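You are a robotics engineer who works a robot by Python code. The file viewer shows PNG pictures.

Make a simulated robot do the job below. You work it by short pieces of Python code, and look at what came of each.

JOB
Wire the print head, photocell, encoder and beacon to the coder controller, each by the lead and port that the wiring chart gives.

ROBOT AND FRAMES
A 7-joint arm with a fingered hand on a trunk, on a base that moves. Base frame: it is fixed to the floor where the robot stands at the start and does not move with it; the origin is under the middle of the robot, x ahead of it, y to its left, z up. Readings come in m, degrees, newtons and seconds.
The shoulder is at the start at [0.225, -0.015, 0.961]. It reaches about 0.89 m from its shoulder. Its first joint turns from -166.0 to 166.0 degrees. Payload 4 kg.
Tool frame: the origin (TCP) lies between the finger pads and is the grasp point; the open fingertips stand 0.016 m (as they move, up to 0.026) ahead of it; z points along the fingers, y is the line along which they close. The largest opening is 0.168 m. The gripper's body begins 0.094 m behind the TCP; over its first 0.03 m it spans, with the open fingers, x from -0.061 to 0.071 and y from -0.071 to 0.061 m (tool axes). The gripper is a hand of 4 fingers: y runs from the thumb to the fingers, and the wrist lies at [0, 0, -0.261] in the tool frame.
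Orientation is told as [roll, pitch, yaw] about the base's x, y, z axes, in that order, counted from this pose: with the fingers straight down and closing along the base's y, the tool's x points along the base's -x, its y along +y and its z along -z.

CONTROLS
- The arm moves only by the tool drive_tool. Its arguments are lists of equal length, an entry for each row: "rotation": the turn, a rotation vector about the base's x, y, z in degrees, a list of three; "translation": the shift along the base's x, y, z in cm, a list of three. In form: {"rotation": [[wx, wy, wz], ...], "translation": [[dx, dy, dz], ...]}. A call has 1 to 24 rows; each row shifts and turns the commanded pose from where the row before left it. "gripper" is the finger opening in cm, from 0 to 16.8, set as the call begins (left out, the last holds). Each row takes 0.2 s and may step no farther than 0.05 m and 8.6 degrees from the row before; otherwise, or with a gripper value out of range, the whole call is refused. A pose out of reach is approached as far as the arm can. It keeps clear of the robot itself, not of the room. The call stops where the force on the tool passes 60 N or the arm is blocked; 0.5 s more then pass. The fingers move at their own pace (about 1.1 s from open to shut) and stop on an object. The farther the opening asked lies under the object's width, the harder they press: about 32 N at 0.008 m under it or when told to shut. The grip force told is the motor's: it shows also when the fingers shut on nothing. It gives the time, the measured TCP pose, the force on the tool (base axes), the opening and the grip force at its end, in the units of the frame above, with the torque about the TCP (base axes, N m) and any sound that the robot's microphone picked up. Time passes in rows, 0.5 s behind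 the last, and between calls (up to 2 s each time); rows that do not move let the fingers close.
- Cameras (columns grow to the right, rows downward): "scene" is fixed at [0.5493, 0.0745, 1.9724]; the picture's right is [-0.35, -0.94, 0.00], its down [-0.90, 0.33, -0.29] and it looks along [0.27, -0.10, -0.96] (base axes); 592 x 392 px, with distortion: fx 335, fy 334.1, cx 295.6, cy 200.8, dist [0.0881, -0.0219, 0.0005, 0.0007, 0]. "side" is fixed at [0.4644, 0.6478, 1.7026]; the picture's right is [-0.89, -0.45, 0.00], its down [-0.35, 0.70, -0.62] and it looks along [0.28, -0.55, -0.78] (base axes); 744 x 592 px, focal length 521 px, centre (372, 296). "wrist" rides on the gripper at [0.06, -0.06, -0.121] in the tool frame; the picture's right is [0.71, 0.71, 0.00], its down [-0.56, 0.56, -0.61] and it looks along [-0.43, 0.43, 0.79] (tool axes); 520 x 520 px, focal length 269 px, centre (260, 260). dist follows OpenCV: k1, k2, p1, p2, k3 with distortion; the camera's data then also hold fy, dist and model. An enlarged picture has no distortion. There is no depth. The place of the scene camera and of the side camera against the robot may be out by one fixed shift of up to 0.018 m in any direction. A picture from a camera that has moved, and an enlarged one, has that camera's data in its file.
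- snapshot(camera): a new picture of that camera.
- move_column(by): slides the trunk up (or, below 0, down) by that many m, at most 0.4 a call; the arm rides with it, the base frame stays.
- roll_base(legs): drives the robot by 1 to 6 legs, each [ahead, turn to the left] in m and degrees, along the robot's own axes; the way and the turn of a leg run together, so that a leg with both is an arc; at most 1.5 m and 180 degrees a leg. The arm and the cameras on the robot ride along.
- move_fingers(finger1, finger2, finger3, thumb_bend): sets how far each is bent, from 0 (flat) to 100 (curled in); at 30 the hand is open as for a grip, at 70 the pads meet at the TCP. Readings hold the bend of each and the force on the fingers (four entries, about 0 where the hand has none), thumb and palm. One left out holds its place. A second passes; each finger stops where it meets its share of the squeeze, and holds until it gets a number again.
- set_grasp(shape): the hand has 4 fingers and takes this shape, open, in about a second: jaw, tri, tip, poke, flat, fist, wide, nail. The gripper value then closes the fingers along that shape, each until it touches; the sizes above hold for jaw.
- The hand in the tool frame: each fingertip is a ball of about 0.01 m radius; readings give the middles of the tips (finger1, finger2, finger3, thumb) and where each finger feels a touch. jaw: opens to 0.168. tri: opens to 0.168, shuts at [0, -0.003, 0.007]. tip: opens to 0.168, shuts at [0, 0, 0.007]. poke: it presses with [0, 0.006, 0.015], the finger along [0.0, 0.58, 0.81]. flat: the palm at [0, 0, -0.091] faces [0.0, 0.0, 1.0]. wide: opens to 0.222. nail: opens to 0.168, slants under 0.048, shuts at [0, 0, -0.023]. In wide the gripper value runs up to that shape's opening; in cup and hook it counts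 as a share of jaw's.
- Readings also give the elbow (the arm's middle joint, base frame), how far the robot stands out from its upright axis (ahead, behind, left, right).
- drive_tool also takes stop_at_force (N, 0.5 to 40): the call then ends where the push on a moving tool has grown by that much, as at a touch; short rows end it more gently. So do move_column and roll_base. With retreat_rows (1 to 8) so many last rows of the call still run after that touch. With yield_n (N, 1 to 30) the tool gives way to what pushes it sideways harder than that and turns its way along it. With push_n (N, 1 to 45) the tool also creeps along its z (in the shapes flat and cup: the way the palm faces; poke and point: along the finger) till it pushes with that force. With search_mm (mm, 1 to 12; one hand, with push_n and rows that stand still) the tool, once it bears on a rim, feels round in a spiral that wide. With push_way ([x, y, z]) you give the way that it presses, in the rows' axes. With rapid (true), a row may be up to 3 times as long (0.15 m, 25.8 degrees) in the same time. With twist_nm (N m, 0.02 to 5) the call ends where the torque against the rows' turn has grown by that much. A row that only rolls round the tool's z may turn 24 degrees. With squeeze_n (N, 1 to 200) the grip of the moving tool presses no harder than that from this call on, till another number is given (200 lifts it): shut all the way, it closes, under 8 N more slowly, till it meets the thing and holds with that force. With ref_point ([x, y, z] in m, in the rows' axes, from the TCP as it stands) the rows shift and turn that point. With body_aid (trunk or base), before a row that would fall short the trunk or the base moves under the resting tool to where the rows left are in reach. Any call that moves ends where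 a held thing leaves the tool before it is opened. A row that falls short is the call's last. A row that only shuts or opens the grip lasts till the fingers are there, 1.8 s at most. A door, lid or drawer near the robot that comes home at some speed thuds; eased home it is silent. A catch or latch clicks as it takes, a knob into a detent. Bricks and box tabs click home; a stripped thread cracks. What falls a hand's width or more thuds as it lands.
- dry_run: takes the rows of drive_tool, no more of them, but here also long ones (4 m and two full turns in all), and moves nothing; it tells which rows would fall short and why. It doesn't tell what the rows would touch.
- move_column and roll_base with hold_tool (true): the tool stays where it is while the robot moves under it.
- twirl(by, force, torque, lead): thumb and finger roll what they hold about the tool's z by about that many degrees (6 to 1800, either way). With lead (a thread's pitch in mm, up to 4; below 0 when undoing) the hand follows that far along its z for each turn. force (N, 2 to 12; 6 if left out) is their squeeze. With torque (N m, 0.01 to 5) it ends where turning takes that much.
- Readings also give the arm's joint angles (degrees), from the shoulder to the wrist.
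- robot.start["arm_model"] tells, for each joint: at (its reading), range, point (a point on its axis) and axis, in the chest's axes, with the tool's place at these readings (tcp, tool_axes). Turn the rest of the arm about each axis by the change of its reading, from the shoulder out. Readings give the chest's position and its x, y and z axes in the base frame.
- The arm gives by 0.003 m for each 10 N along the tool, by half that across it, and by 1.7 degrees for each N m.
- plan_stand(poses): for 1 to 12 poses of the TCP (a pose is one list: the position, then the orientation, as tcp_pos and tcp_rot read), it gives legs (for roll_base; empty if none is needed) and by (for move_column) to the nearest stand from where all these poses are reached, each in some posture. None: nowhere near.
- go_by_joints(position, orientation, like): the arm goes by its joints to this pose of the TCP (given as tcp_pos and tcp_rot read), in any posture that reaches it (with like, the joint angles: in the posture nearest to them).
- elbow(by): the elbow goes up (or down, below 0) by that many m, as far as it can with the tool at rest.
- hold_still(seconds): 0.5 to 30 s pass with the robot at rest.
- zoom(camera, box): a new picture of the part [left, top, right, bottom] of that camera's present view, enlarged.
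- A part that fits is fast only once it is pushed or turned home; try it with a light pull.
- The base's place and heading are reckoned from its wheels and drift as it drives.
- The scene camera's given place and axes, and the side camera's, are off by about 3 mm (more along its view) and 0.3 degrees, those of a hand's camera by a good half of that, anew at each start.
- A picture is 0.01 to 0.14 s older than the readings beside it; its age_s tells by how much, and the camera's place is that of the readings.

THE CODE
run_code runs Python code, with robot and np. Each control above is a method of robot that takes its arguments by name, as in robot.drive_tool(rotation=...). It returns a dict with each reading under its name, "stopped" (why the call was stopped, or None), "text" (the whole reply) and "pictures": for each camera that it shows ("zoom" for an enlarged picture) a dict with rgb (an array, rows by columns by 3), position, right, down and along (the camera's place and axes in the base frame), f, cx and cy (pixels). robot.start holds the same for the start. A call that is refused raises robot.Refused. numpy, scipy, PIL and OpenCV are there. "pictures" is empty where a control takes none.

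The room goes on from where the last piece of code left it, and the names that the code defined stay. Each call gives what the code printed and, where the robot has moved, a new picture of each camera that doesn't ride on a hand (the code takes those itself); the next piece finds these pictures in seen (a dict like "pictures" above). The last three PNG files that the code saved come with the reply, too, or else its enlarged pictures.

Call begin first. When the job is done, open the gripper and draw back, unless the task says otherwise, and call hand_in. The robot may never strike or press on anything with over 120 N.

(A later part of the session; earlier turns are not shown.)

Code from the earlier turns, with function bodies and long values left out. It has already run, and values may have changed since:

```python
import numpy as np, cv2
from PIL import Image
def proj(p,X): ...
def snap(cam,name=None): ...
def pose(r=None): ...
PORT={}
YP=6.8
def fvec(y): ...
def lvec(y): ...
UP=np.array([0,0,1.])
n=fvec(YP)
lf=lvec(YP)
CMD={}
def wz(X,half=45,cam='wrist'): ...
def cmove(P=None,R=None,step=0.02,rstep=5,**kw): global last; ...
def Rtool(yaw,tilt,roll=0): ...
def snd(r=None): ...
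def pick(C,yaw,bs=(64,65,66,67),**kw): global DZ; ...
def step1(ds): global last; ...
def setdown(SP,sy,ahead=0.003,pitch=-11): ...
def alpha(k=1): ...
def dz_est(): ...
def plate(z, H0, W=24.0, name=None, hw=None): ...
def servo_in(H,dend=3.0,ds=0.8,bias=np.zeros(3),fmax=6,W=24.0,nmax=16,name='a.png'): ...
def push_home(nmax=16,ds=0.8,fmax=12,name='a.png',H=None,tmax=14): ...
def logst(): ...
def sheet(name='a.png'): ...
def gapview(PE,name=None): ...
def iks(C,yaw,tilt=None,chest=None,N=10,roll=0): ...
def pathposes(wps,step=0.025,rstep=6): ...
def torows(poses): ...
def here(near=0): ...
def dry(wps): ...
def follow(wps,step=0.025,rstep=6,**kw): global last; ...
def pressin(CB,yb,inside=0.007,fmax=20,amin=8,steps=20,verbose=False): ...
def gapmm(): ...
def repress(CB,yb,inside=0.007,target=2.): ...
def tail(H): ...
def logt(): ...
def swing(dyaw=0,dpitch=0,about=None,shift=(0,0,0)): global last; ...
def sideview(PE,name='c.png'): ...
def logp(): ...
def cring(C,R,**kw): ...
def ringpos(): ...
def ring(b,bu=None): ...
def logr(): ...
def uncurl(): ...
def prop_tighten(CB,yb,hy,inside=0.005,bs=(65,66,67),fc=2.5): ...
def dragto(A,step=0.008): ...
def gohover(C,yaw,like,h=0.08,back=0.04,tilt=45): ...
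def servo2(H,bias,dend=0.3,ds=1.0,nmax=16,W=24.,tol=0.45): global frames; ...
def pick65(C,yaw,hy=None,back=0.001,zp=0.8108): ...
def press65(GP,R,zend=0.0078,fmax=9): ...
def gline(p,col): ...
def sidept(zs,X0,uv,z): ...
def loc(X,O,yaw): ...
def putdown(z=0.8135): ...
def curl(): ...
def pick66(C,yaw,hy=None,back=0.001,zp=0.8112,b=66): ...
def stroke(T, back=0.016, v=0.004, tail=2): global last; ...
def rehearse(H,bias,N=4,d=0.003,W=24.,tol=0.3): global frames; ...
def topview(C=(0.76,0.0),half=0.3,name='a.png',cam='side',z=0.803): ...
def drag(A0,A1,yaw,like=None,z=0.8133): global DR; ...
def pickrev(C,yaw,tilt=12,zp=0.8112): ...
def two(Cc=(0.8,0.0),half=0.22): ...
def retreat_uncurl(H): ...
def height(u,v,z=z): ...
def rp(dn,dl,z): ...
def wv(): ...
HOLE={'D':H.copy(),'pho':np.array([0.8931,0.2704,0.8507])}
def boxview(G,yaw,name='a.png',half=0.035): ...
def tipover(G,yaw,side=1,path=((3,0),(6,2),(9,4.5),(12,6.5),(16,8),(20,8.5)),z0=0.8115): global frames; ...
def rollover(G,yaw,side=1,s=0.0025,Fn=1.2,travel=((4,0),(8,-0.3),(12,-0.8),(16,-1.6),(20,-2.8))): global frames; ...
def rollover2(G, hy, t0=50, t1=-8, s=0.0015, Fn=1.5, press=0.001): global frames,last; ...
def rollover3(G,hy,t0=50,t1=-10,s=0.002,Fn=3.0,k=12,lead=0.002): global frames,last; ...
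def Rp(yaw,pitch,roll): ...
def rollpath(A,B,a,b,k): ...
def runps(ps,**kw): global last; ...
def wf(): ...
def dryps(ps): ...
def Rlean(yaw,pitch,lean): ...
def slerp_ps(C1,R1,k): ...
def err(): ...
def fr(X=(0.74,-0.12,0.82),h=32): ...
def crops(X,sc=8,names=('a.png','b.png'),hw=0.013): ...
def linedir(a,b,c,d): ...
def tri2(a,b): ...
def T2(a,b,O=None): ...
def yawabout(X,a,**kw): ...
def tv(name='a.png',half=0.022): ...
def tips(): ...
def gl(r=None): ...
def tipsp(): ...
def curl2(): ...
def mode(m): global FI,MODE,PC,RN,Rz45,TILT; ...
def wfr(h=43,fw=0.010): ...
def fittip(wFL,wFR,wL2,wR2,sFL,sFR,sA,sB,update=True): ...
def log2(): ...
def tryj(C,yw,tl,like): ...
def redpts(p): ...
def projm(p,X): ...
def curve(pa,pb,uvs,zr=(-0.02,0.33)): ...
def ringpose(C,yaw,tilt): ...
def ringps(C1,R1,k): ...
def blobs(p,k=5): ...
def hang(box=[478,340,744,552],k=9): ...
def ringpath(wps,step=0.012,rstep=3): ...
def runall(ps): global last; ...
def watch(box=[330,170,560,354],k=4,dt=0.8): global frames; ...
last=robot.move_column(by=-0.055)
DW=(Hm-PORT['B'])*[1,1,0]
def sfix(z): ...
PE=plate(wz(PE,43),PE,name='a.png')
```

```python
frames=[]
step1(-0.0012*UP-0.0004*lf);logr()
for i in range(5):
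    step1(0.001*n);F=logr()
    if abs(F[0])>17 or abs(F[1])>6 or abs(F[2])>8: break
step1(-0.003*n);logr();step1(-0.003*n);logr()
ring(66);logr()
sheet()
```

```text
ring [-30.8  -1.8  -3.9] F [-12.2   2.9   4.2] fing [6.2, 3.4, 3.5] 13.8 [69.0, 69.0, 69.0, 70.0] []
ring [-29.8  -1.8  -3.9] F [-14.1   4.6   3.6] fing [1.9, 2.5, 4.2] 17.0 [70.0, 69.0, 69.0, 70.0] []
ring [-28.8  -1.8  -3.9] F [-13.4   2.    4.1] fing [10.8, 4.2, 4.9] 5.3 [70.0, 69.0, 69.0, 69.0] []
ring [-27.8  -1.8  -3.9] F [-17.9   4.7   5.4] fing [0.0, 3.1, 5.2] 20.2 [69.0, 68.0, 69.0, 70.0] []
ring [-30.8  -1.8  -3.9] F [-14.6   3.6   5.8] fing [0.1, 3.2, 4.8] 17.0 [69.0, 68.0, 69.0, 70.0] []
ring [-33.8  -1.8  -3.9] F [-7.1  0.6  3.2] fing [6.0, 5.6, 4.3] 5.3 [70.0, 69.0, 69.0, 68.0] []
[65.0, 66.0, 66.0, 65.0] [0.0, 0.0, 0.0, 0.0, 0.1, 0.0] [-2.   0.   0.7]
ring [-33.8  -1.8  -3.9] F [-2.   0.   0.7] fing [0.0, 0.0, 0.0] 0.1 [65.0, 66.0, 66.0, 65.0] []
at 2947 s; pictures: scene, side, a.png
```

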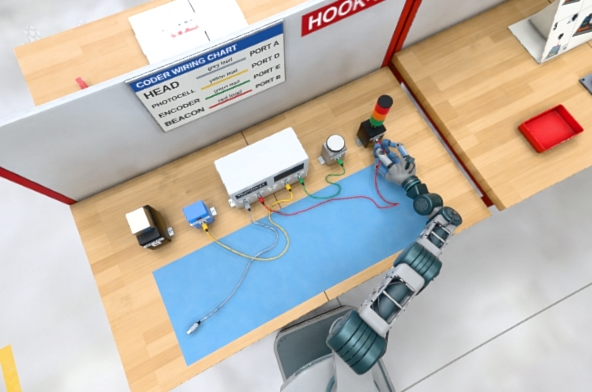

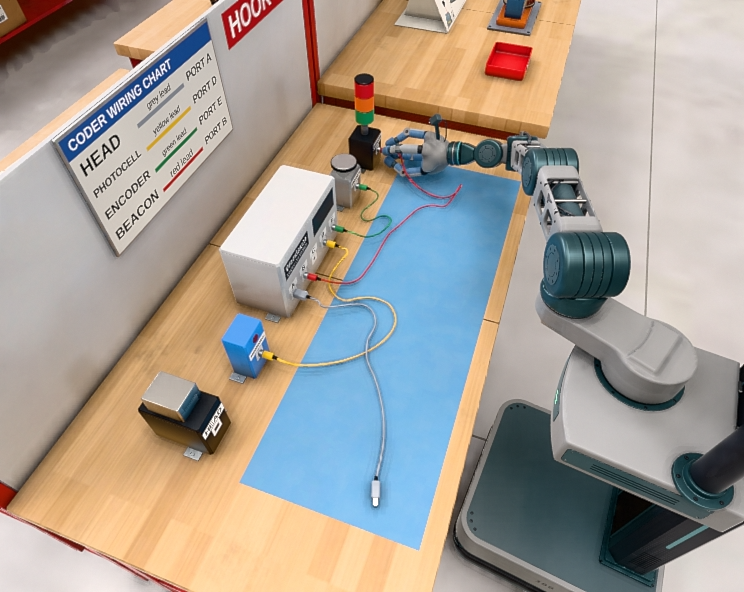

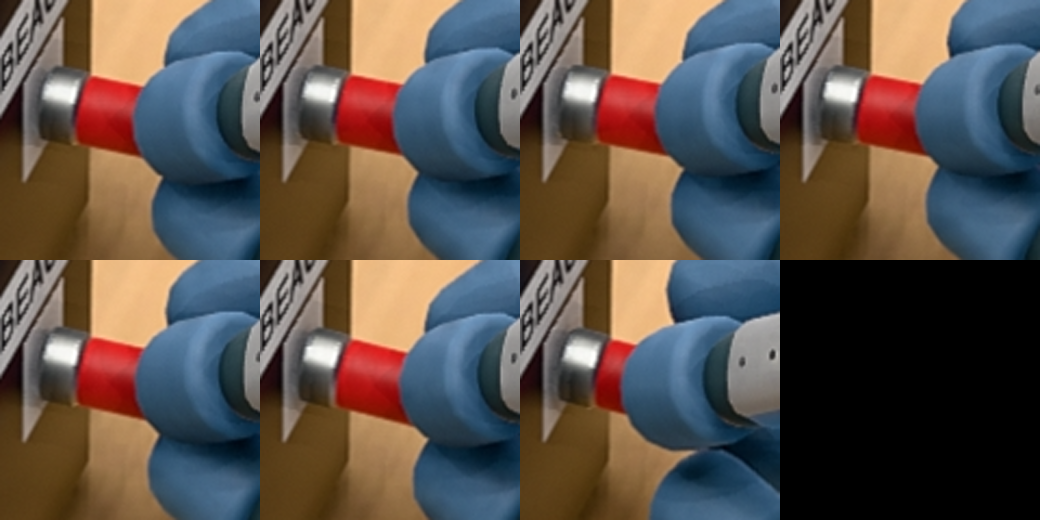

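```python
cring(rp(-45,-1.0,0.8455),Rtool(YP,70),step=0.003,rstep=1.5);ring(62)
cring(rp(-66,-3,0.8445),Rtool(YP,67),step=0.003,rstep=1.5)
V=crops(PE-0.008*n,names=('b.png','c.png'),hw=0.022);snap('wrist','a.png');
```

```text
[62.0, 62.0, 62.0, 62.0] [0.0, 0.1, 0.1, 0.1, 0.0, 0.1] [ 0.2 -0.4  0.1]
at 2951 s; pictures: scene, side, b.png, c.png, a.png
```

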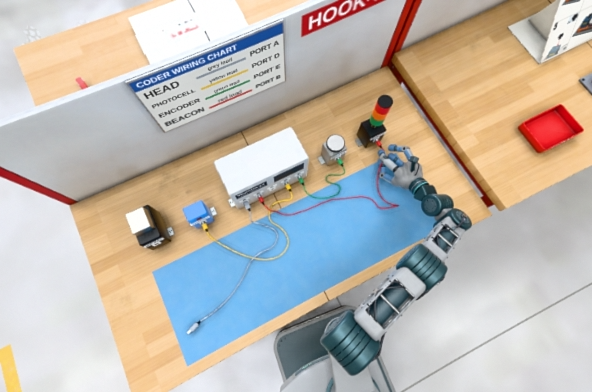

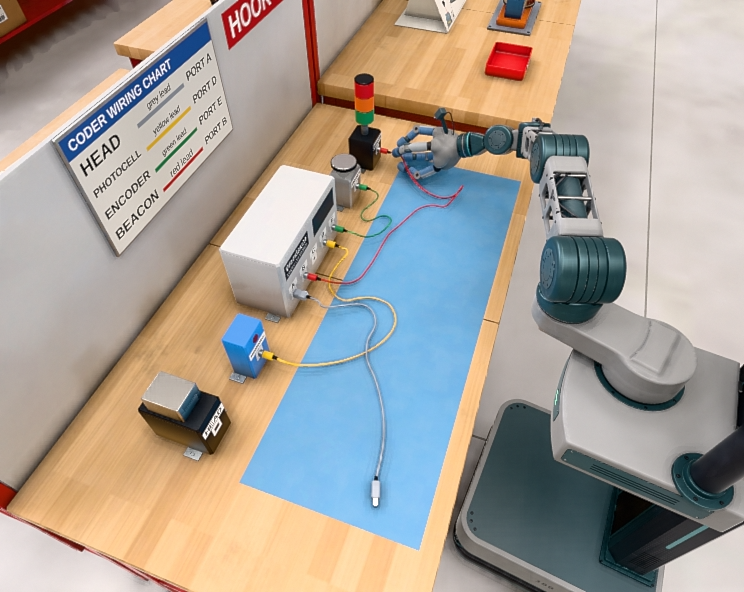

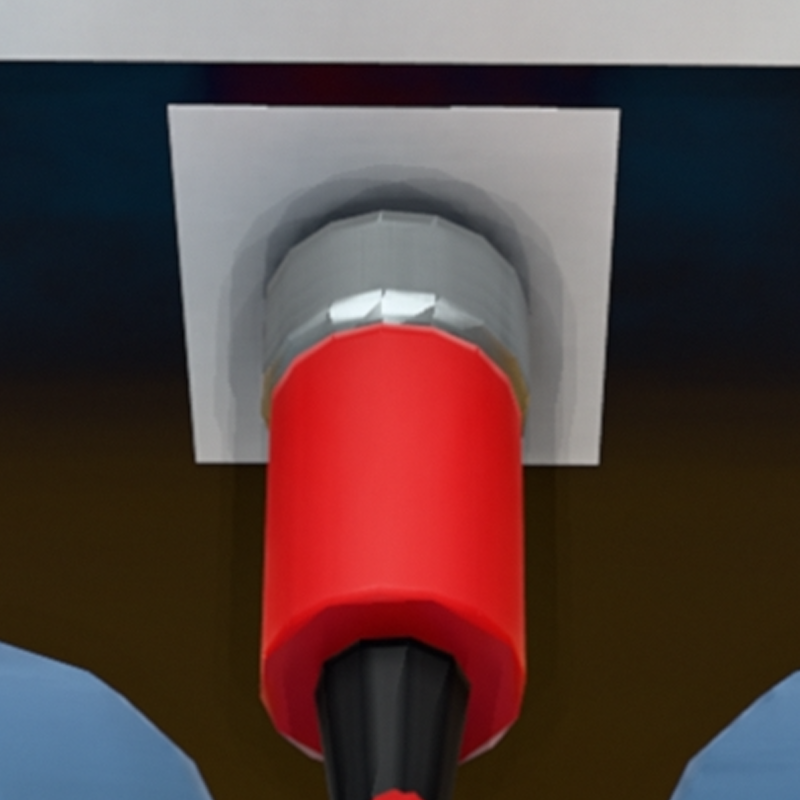

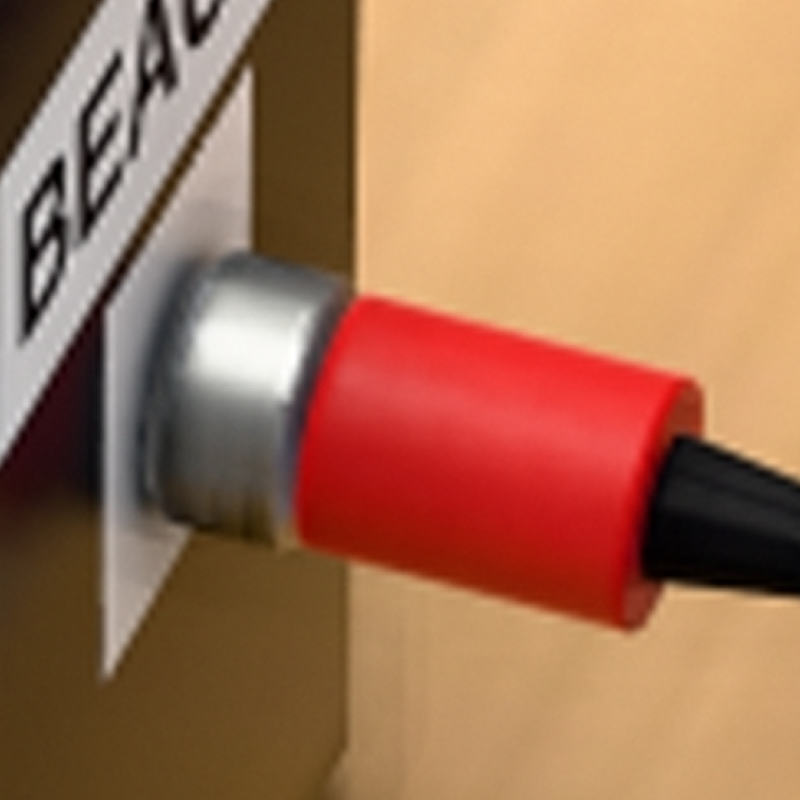

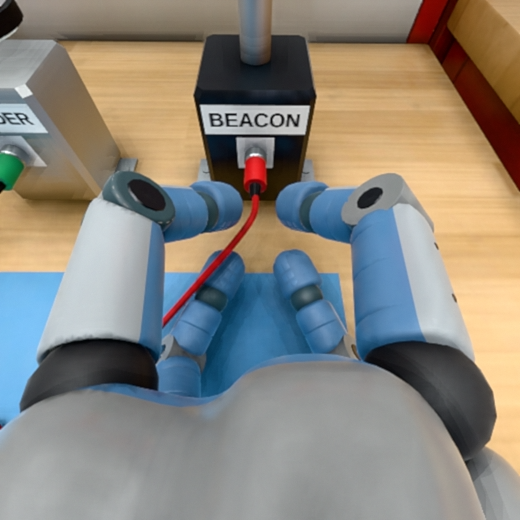

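```python
def sidecrop(X,hw=0.022,name='a.png'):
    z=sfix(wz(X,20,'side'));u,v=proj(z,X);r=hw*z['f']/((X-z['position'])@z['along']);s=400/r
    M=np.array([[s,0,400-s*u+0.5*s-0.5],[0,s,400-s*v+0.5*s-0.5]])
    im=cv2.warpAffine(z['rgb'],M,(800,800),flags=cv2.INTER_CUBIC);Image.fromarray(im).save(name)
    p=dict(z);p['rgb']=im;p['f']=z['f']*s;p['cx']=400+s*(z['cx']-u);p['cy']=400+s*(z['cy']-v);return p
pB=sidecrop(HOLE['B']-0.012*n,name='a.png')
pD=sidecrop(HOLE['D']+DW-0.012*n,name='b.png')
print(HOLE['bea'],PORT)
```

```text
[ 0.9717 -0.4126  0.8494] {'B': array([0.9199, 0.0631, 0.85  ]), 'C': array([0.9257, 0.0115, 0.85  ]), 'D': array([ 0.9312, -0.0398,  0.85  ]), 'E': array([ 0.9386, -0.0905,  0.85  ]), 'enc': array([ 0.9567, -0.2444,  0.85  ]), 'bea': array([ 0.9755, -0.4045,  0.85  ]), 'pho': array([0.894 , 0.2706, 0.85  ]), 'head': array([0.8744, 0.4288, 0.85  ]), 'A': array([0.9132, 0.1154, 0.85  ])}
at 2951 s; pictures: a.png, b.png
```

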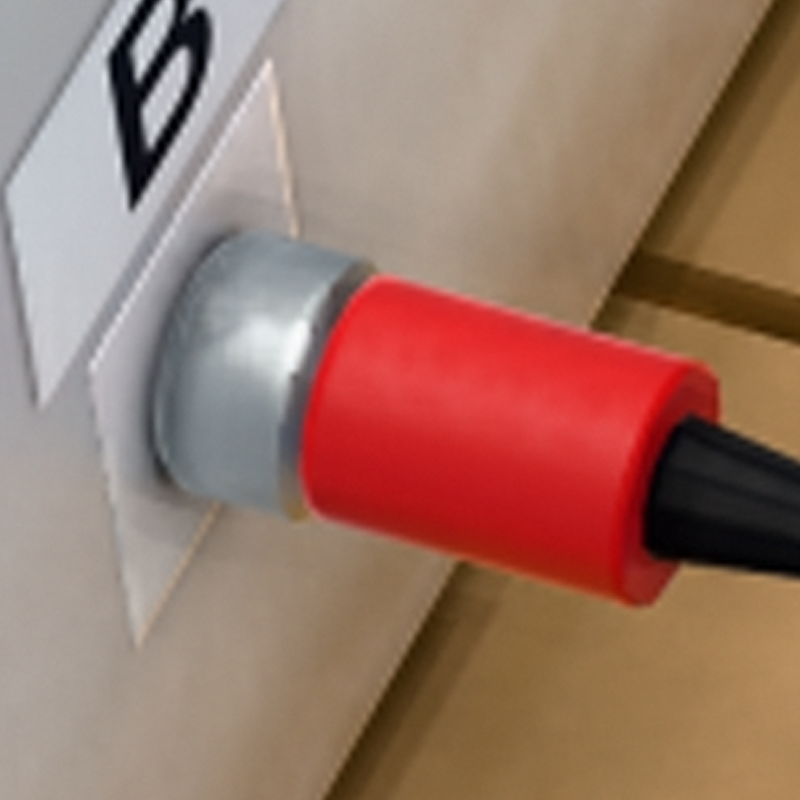

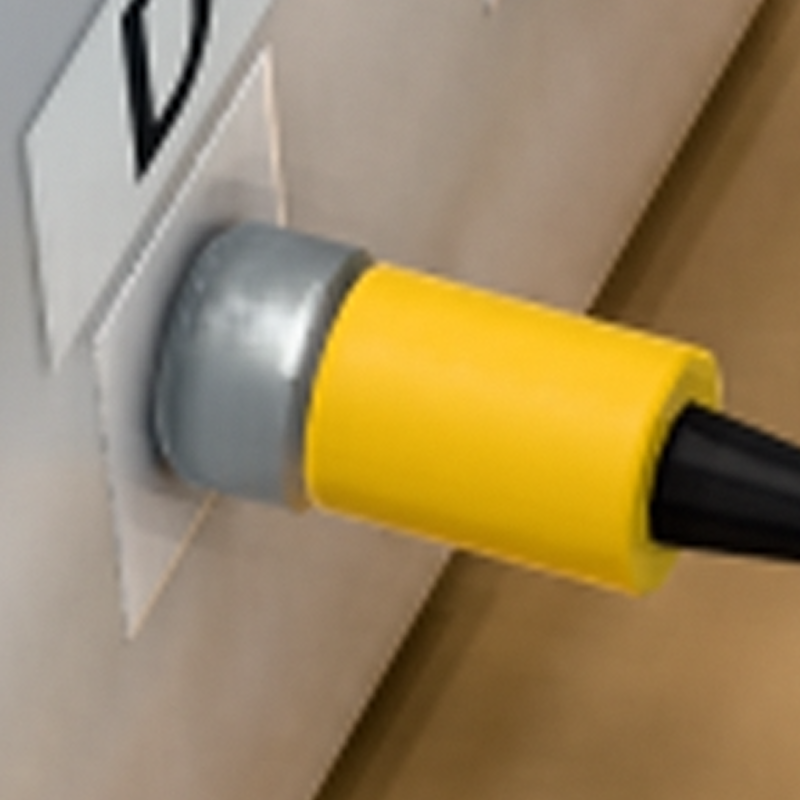

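```python
frames=[]
cring(rp(-80,-30,0.8455),Rtool(YP,65),step=0.004,rstep=1.5);wv()
cring(rp(-88,-45,0.850),Rtool(YP,60),step=0.004,rstep=1.5);wv()
cring(rp(-92,-45,0.93),Rtool(YP,50),step=0.008,rstep=2);wv()
sheet()
topview((0.76,0.3),0.3,'b.png');
```

```text
[-80.  -30.   -4.2] [-0.7 -0.4  0.2] [0.0, 0.1, 0.1, 0.0, 0.0, 0.1]
[-88.  -45.    0.3] [ 0.2 -0.1 -1. ] [0.0, 0.1, 0.0, 0.0, 0.1, 0.0]
[-92.  -45.   80.3] [-0.3  0.4 -0.7] [0.0, 0.0, 0.1, 0.0, 0.0, 0.0]
at 2957 s; pictures: scene, side, a.png, b.png
```

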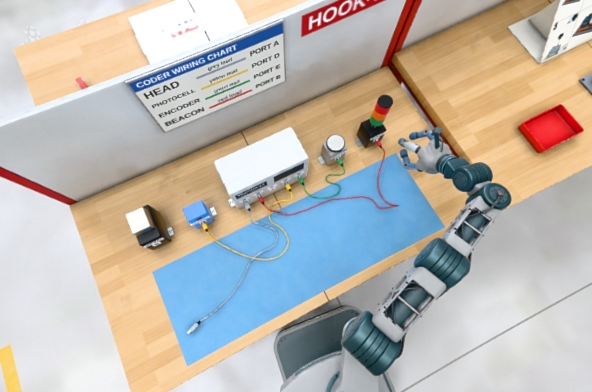

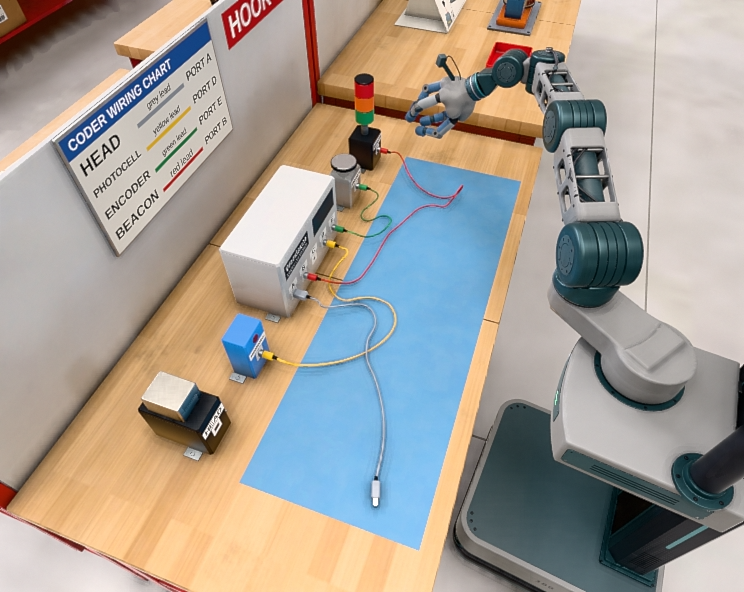

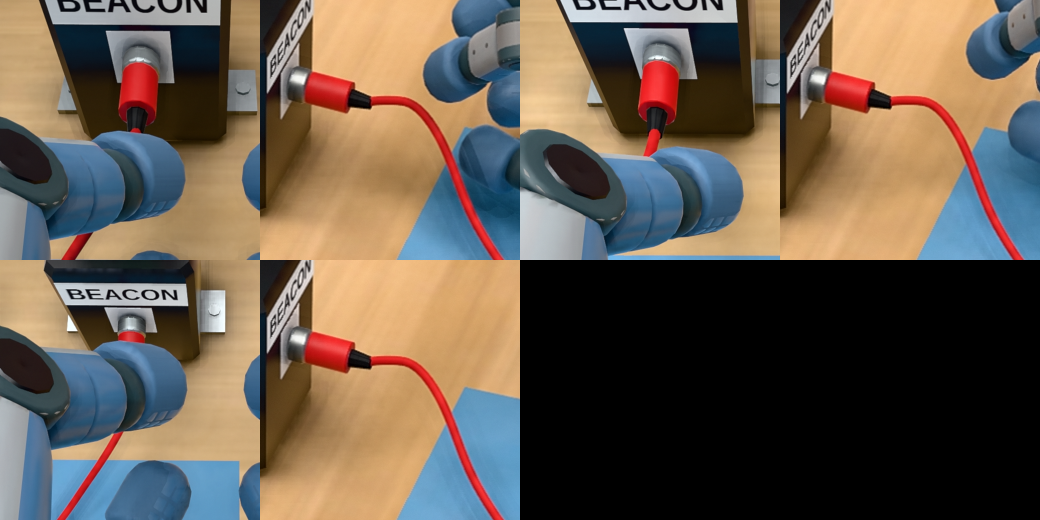

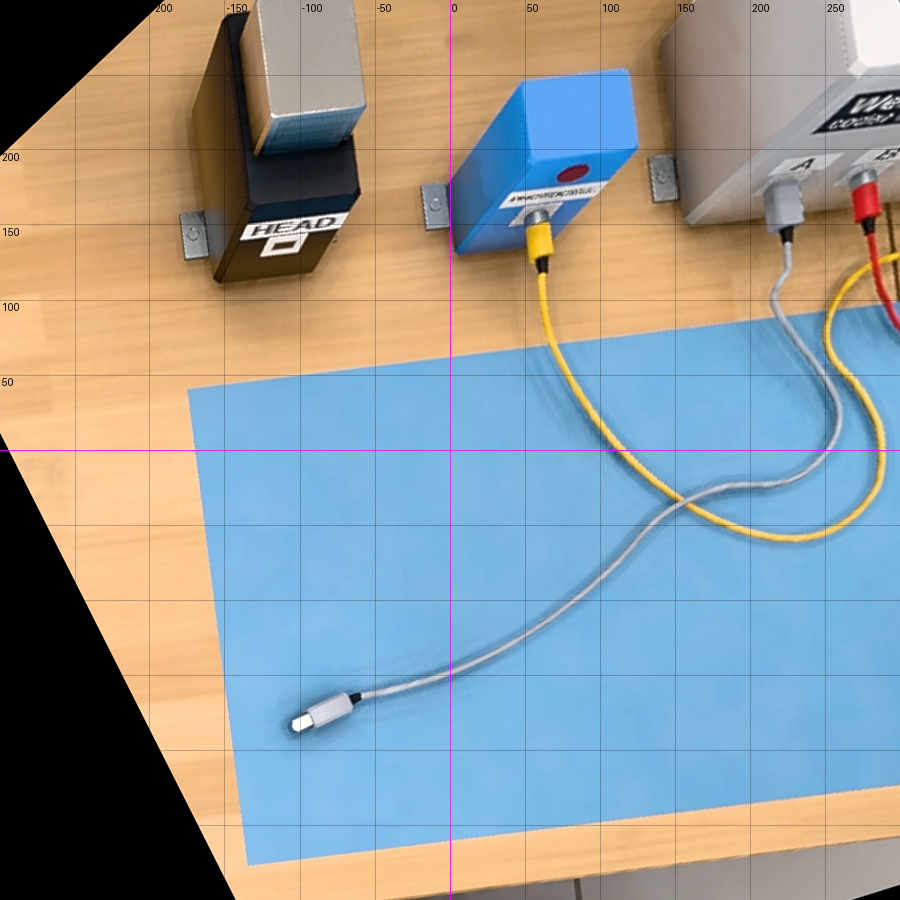

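```python
follow([here(7),(np.array([0.78,-0.38,1.0]),7,45),(np.array([0.70,-0.05,1.0]),40,45),(np.array([0.62,0.25,0.98]),85,45)],step=0.025,rstep=5)
curl()
C=np.array([0.586,0.381,0.809]);yaw=115
follow([here(85),(C+[0,0,0.05]-0.035*fvec(yaw),yaw,45)],step=0.015,rstep=4);cmove()
V=crops(C+0.008*fvec(yaw),hw=0.03)
```

```text
[-66.9, 98.7, 13.8, 116.1, -71.4, 48.3, 75.2]
[62.0, 100.0, 88.0, 62.0] [[0.5, -23.7, -55.2], [16.7, 0.4, -25.4]]
[-69.0, 76.5, 39.7, 102.0, -61.8, 47.5, 57.2]
at 2972 s; pictures: scene, side, a.png, b.png
```

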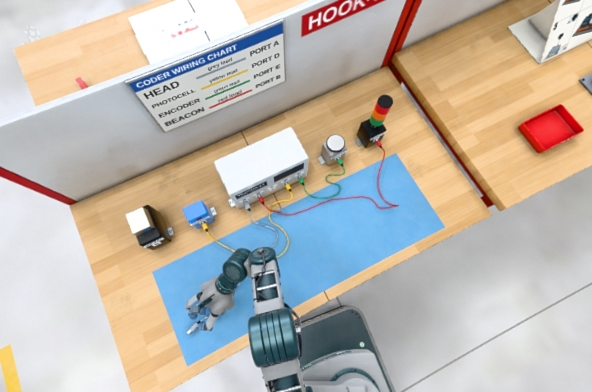

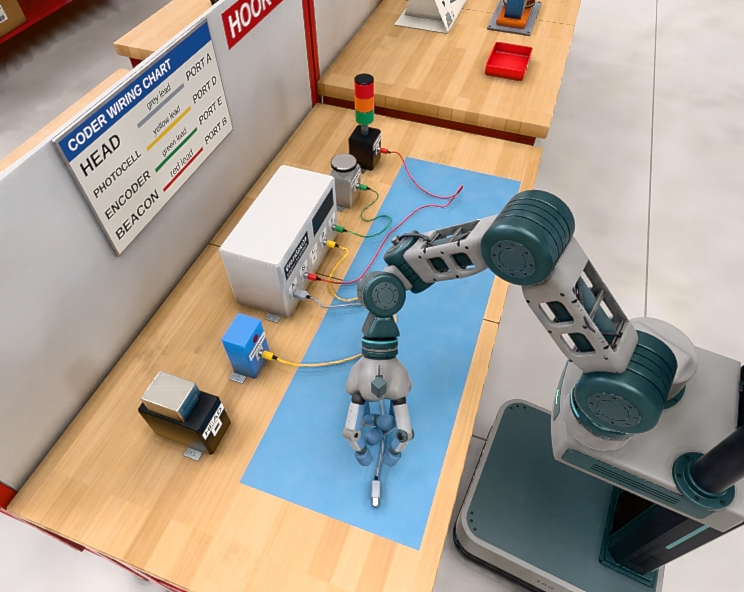

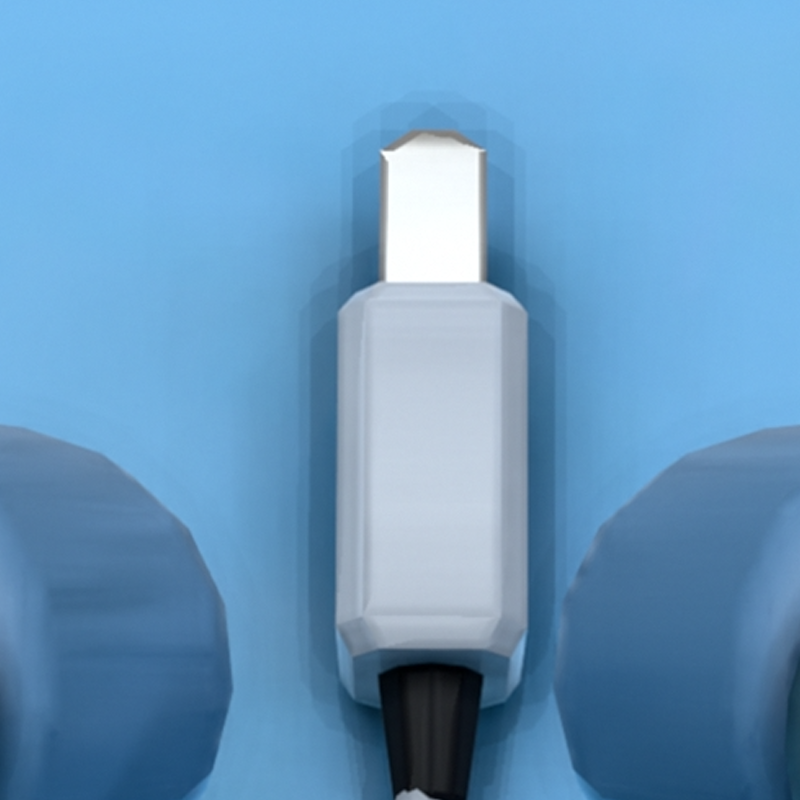

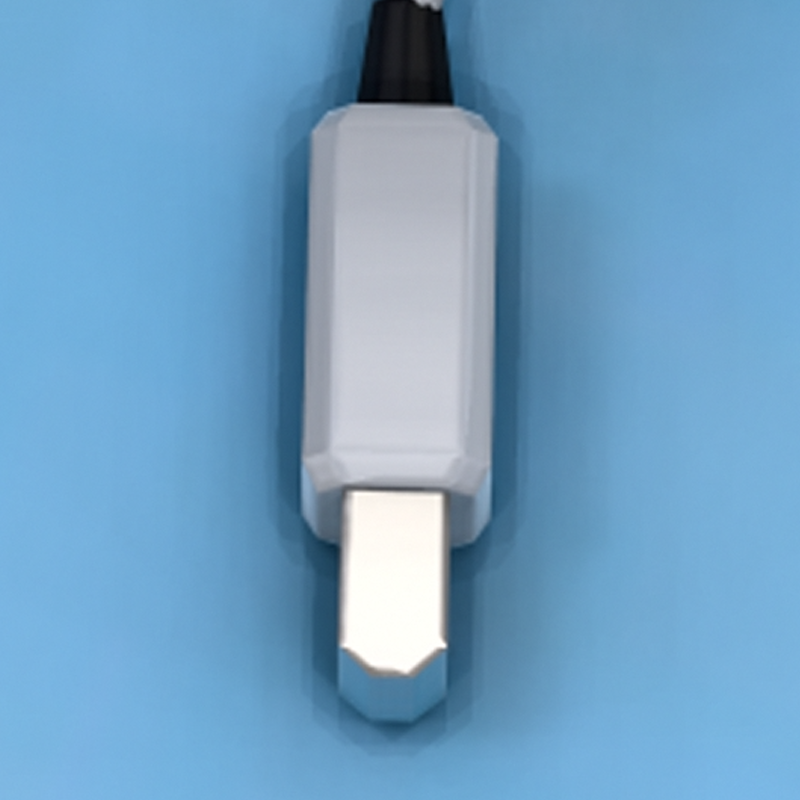

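```python
G=np.array([C[0],C[1],0.818])
boxview(G,yaw,'a.png',half=0.03)
print(np.round(1000*(pose()[0]-CMD['P']),1),last['fingertips'])
```

```text
[1.4 1.5 3. ] [[0.0258, 0.0001, 0.0077], [0.0005, -0.0237, -0.0552], [0.0167, 0.0004, -0.0254], [0.0, -0.0258, 0.0065]]
at 2972 s; pictures: a.png
```

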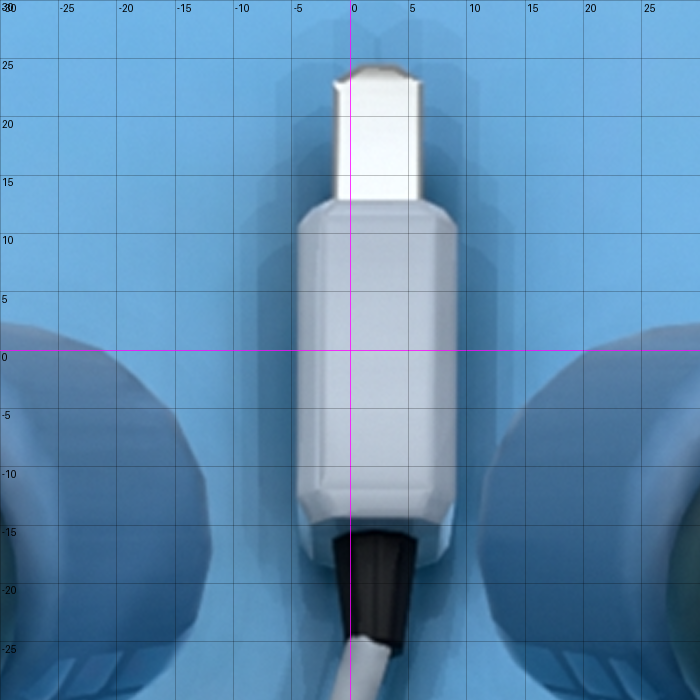

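```python
G=G-0.0024*lvec(yaw)-0.0008*fvec(yaw)
F1=np.array([0.0262,0.0,0.0069]);Rf=Rtool(yaw,40)
PV=G+0.00475*lvec(yaw);PV[2]=0.8
def f1to(x,z,**kw): return cmove(PV-0.001*x*lvec(yaw)+0.001*z*UP-Rf@F1,Rf,**kw)
def f1log():
    p,R=pose();X=p+R@np.array(last['fingertips'][0]);T=(last.get('touch') or [None]*4)[0]
    print('tip x %.1f z %.1f'%(-1000*(X-PV)@lvec(yaw),1000*(X[2]-0.8)),'F',last['finger forces'][0],'W',np.round([np.array(last['force'])@v for v in (fvec(yaw),lvec(yaw),UP)],1),
      None if T is None else np.round(1000*np.array([(R@(np.array(T)-last['fingertips'][0]))@v for v in (fvec(yaw),lvec(yaw),UP)]),1))
f1to(3,45,step=0.008);f1log();f1to(3,34,step=0.003);f1log()
boxview(G,yaw,'a.png',half=0.03);V=crops(G,names=('b.png','c.png'),hw=0.03)
```

```text
tip x 1.5 z 46.0 F 0.0 W [ 0.8 -0.2 -0.1] None
tip x 3.8 z 34.8 F 0.1 W [ 0.  -0.2  0. ] None
at 2975 s; pictures: scene, side, a.png, b.png, c.png
```

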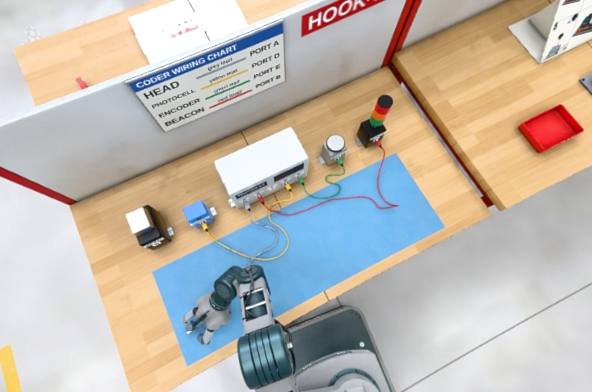

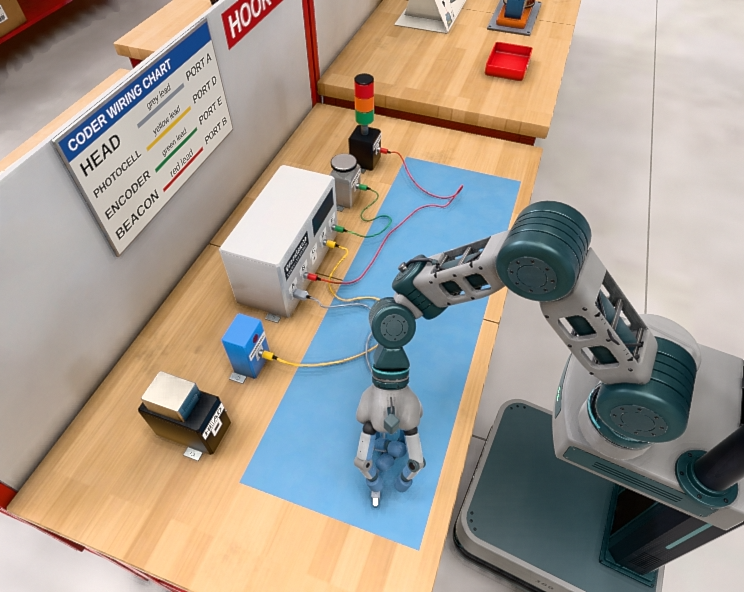

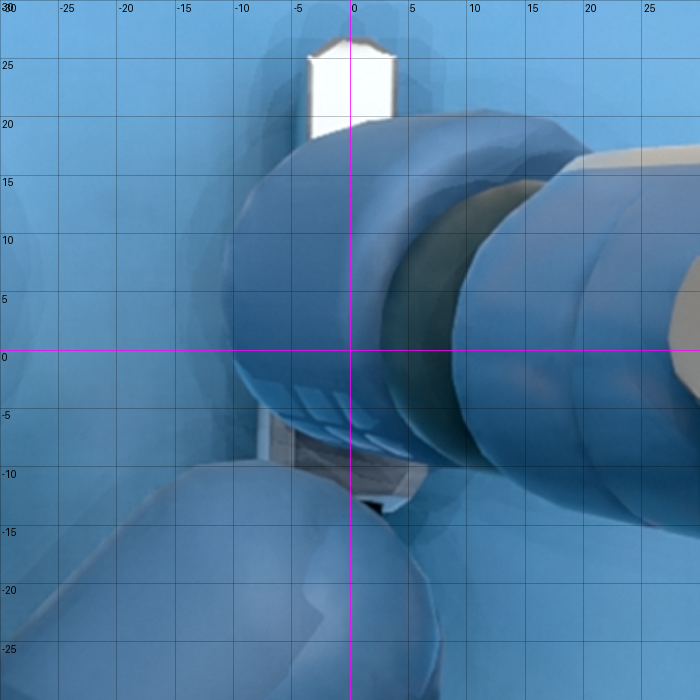

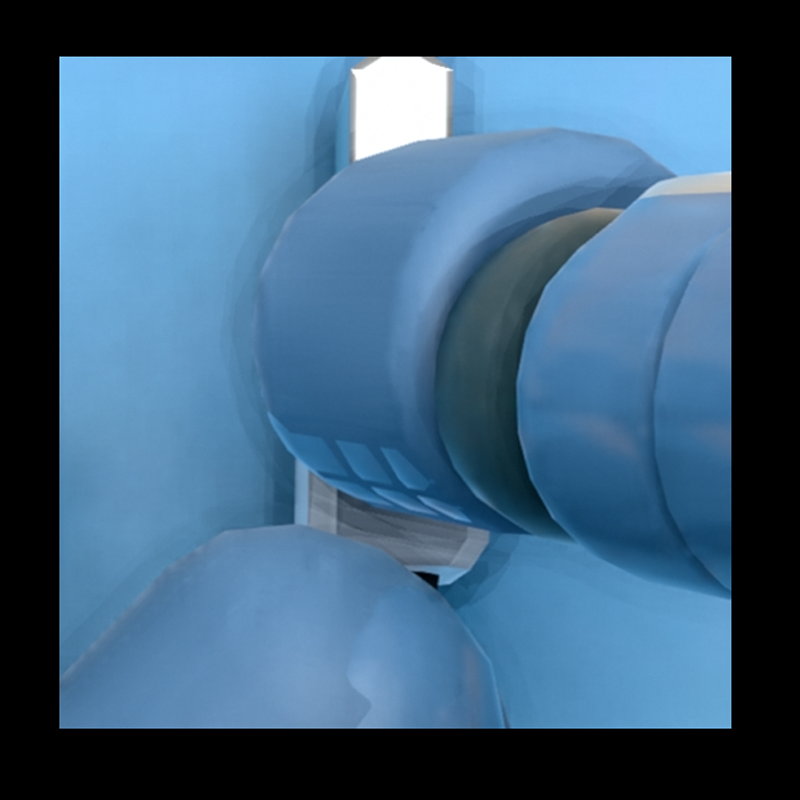

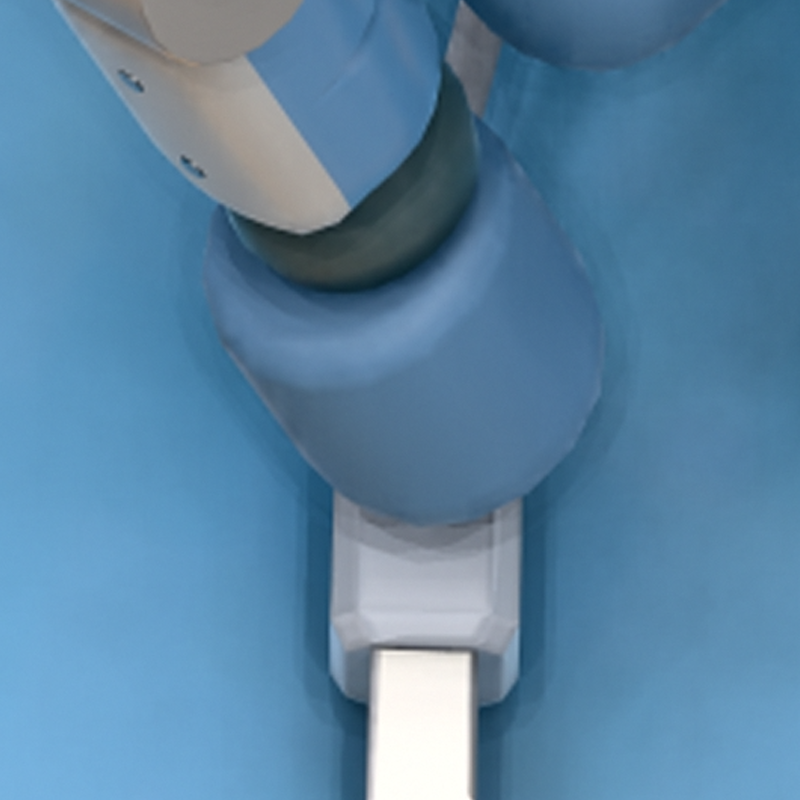

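```python
x0=-0.5
f1to(x0,32,step=0.002);f1log()
for z in np.arange(31,25,-0.7):
    f1to(x0,z,step=0.001);f1log()
    if last['finger forces'][0]>2.0: break
print(z);V=crops(G,names=('b.png','c.png'),hw=0.03)
```

```text
tip x -0.4 z 34.2 F 0.0 W [-0.5  0.  -0.2] None
tip x 1.6 z 32.1 F 0.1 W [-0.1  0.4 -0.1] None
tip x 1.1 z 31.1 F 0.0 W [-0.2  0.2  0.5] None
tip x 2.1 z 29.2 F 0.0 W [-0.  -0.1  0. ] None
tip x 2.2 z 29.3 F 0.0 W [-0.6  0.2  0.1] None
tip x 1.4 z 29.0 F 0.0 W [-0.1 -0.2  0.6] None
tip x 1.9 z 27.2 F 0.1 W [ 0.1 -0.2  0.9] None
tip x 1.2 z 26.8 F 0.1 W [ 0.2  0.4 -0.3] None
tip x 0.4 z 27.4 F 1.4 W [-1.1  1.3  0.8] [  4.5  -5.2 -10.2]
tip x 1.3 z 28.5 F 0.5 W [ 0.3 -1.1  0.5] [  4.2  -5.1 -10.1]
25.400000000000006
at 2980 s; pictures: scene, side, b.png, c.png
```

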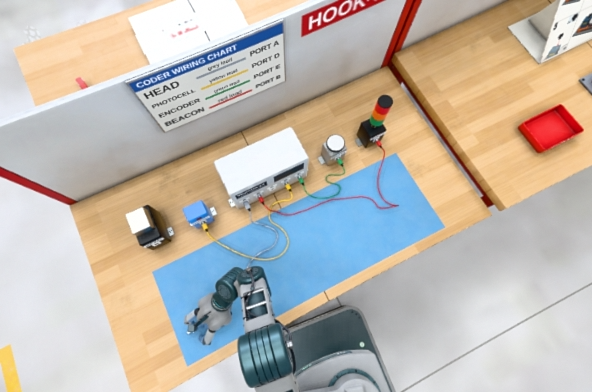

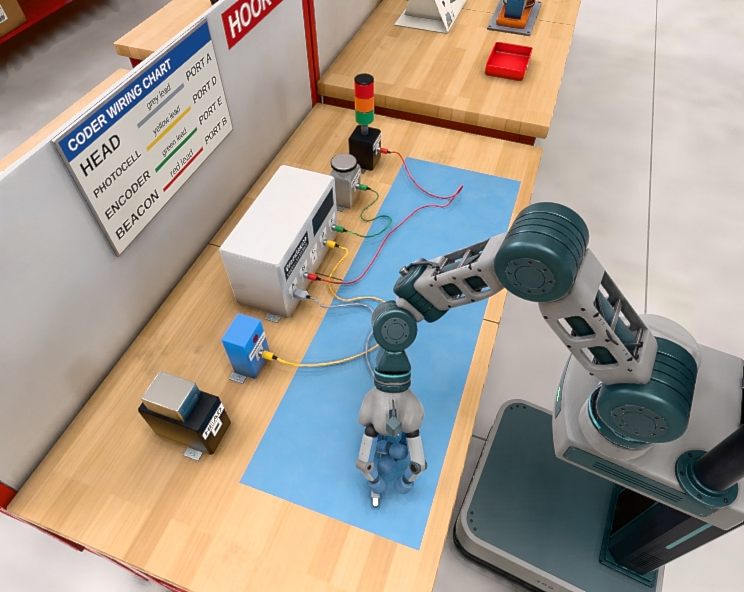

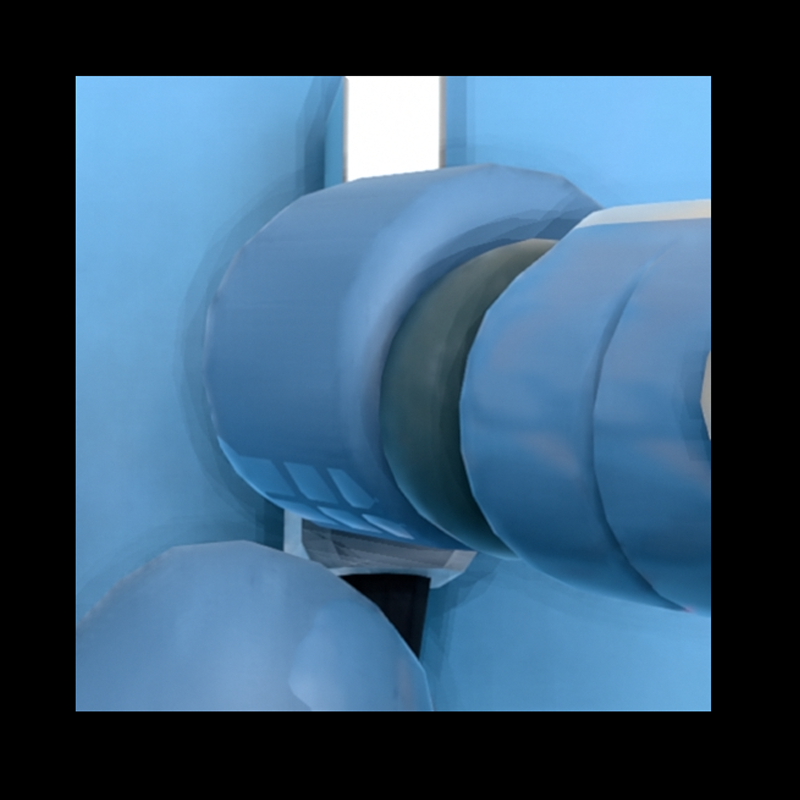

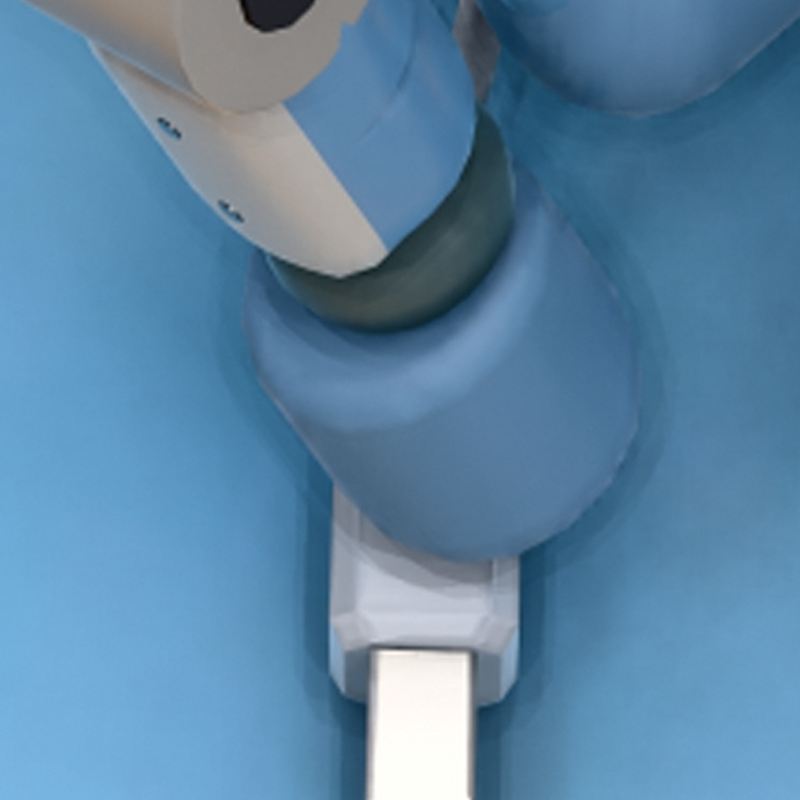

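```python
frames=[]
def sv(X,hw=0.03): frames.append(cv2.resize(sidecrop(X,hw,'d.png')['rgb'],(260,260),interpolation=cv2.INTER_AREA))
zc=24.3
f1to(x0,zc,step=0.001);f1log();sv(G)
for dx,dz in [(-3.2,0.1),(-6.5,0),(-9,-0.6),(-11.4,-1.3)]:
    f1to(x0+dx,zc+dz,step=0.0015);f1log();sv(G)
sheet()
```

```text
tip x 0.7 z 26.7 F 7.0 W [-2.1  1.4  6.3] [  4.3  -6.  -10.7]
tip x -1.5 z 26.7 F 7.6 W [-0.7 -1.   8. ] [  4.1  -5.9 -11.2]
tip x -3.6 z 28.1 F 1.6 W [-0.2 -0.1  2.3] [  5.1  -5.7 -10. ]
tip x -10.9 z 27.8 F 0.0 W [ 0.2  0.  -0.5] None
tip x -10.9 z 24.4 F 0.0 W [ 0.8  0.2 -0.4] None
at 2985 s; pictures: scene, side, d.png, a.png
```

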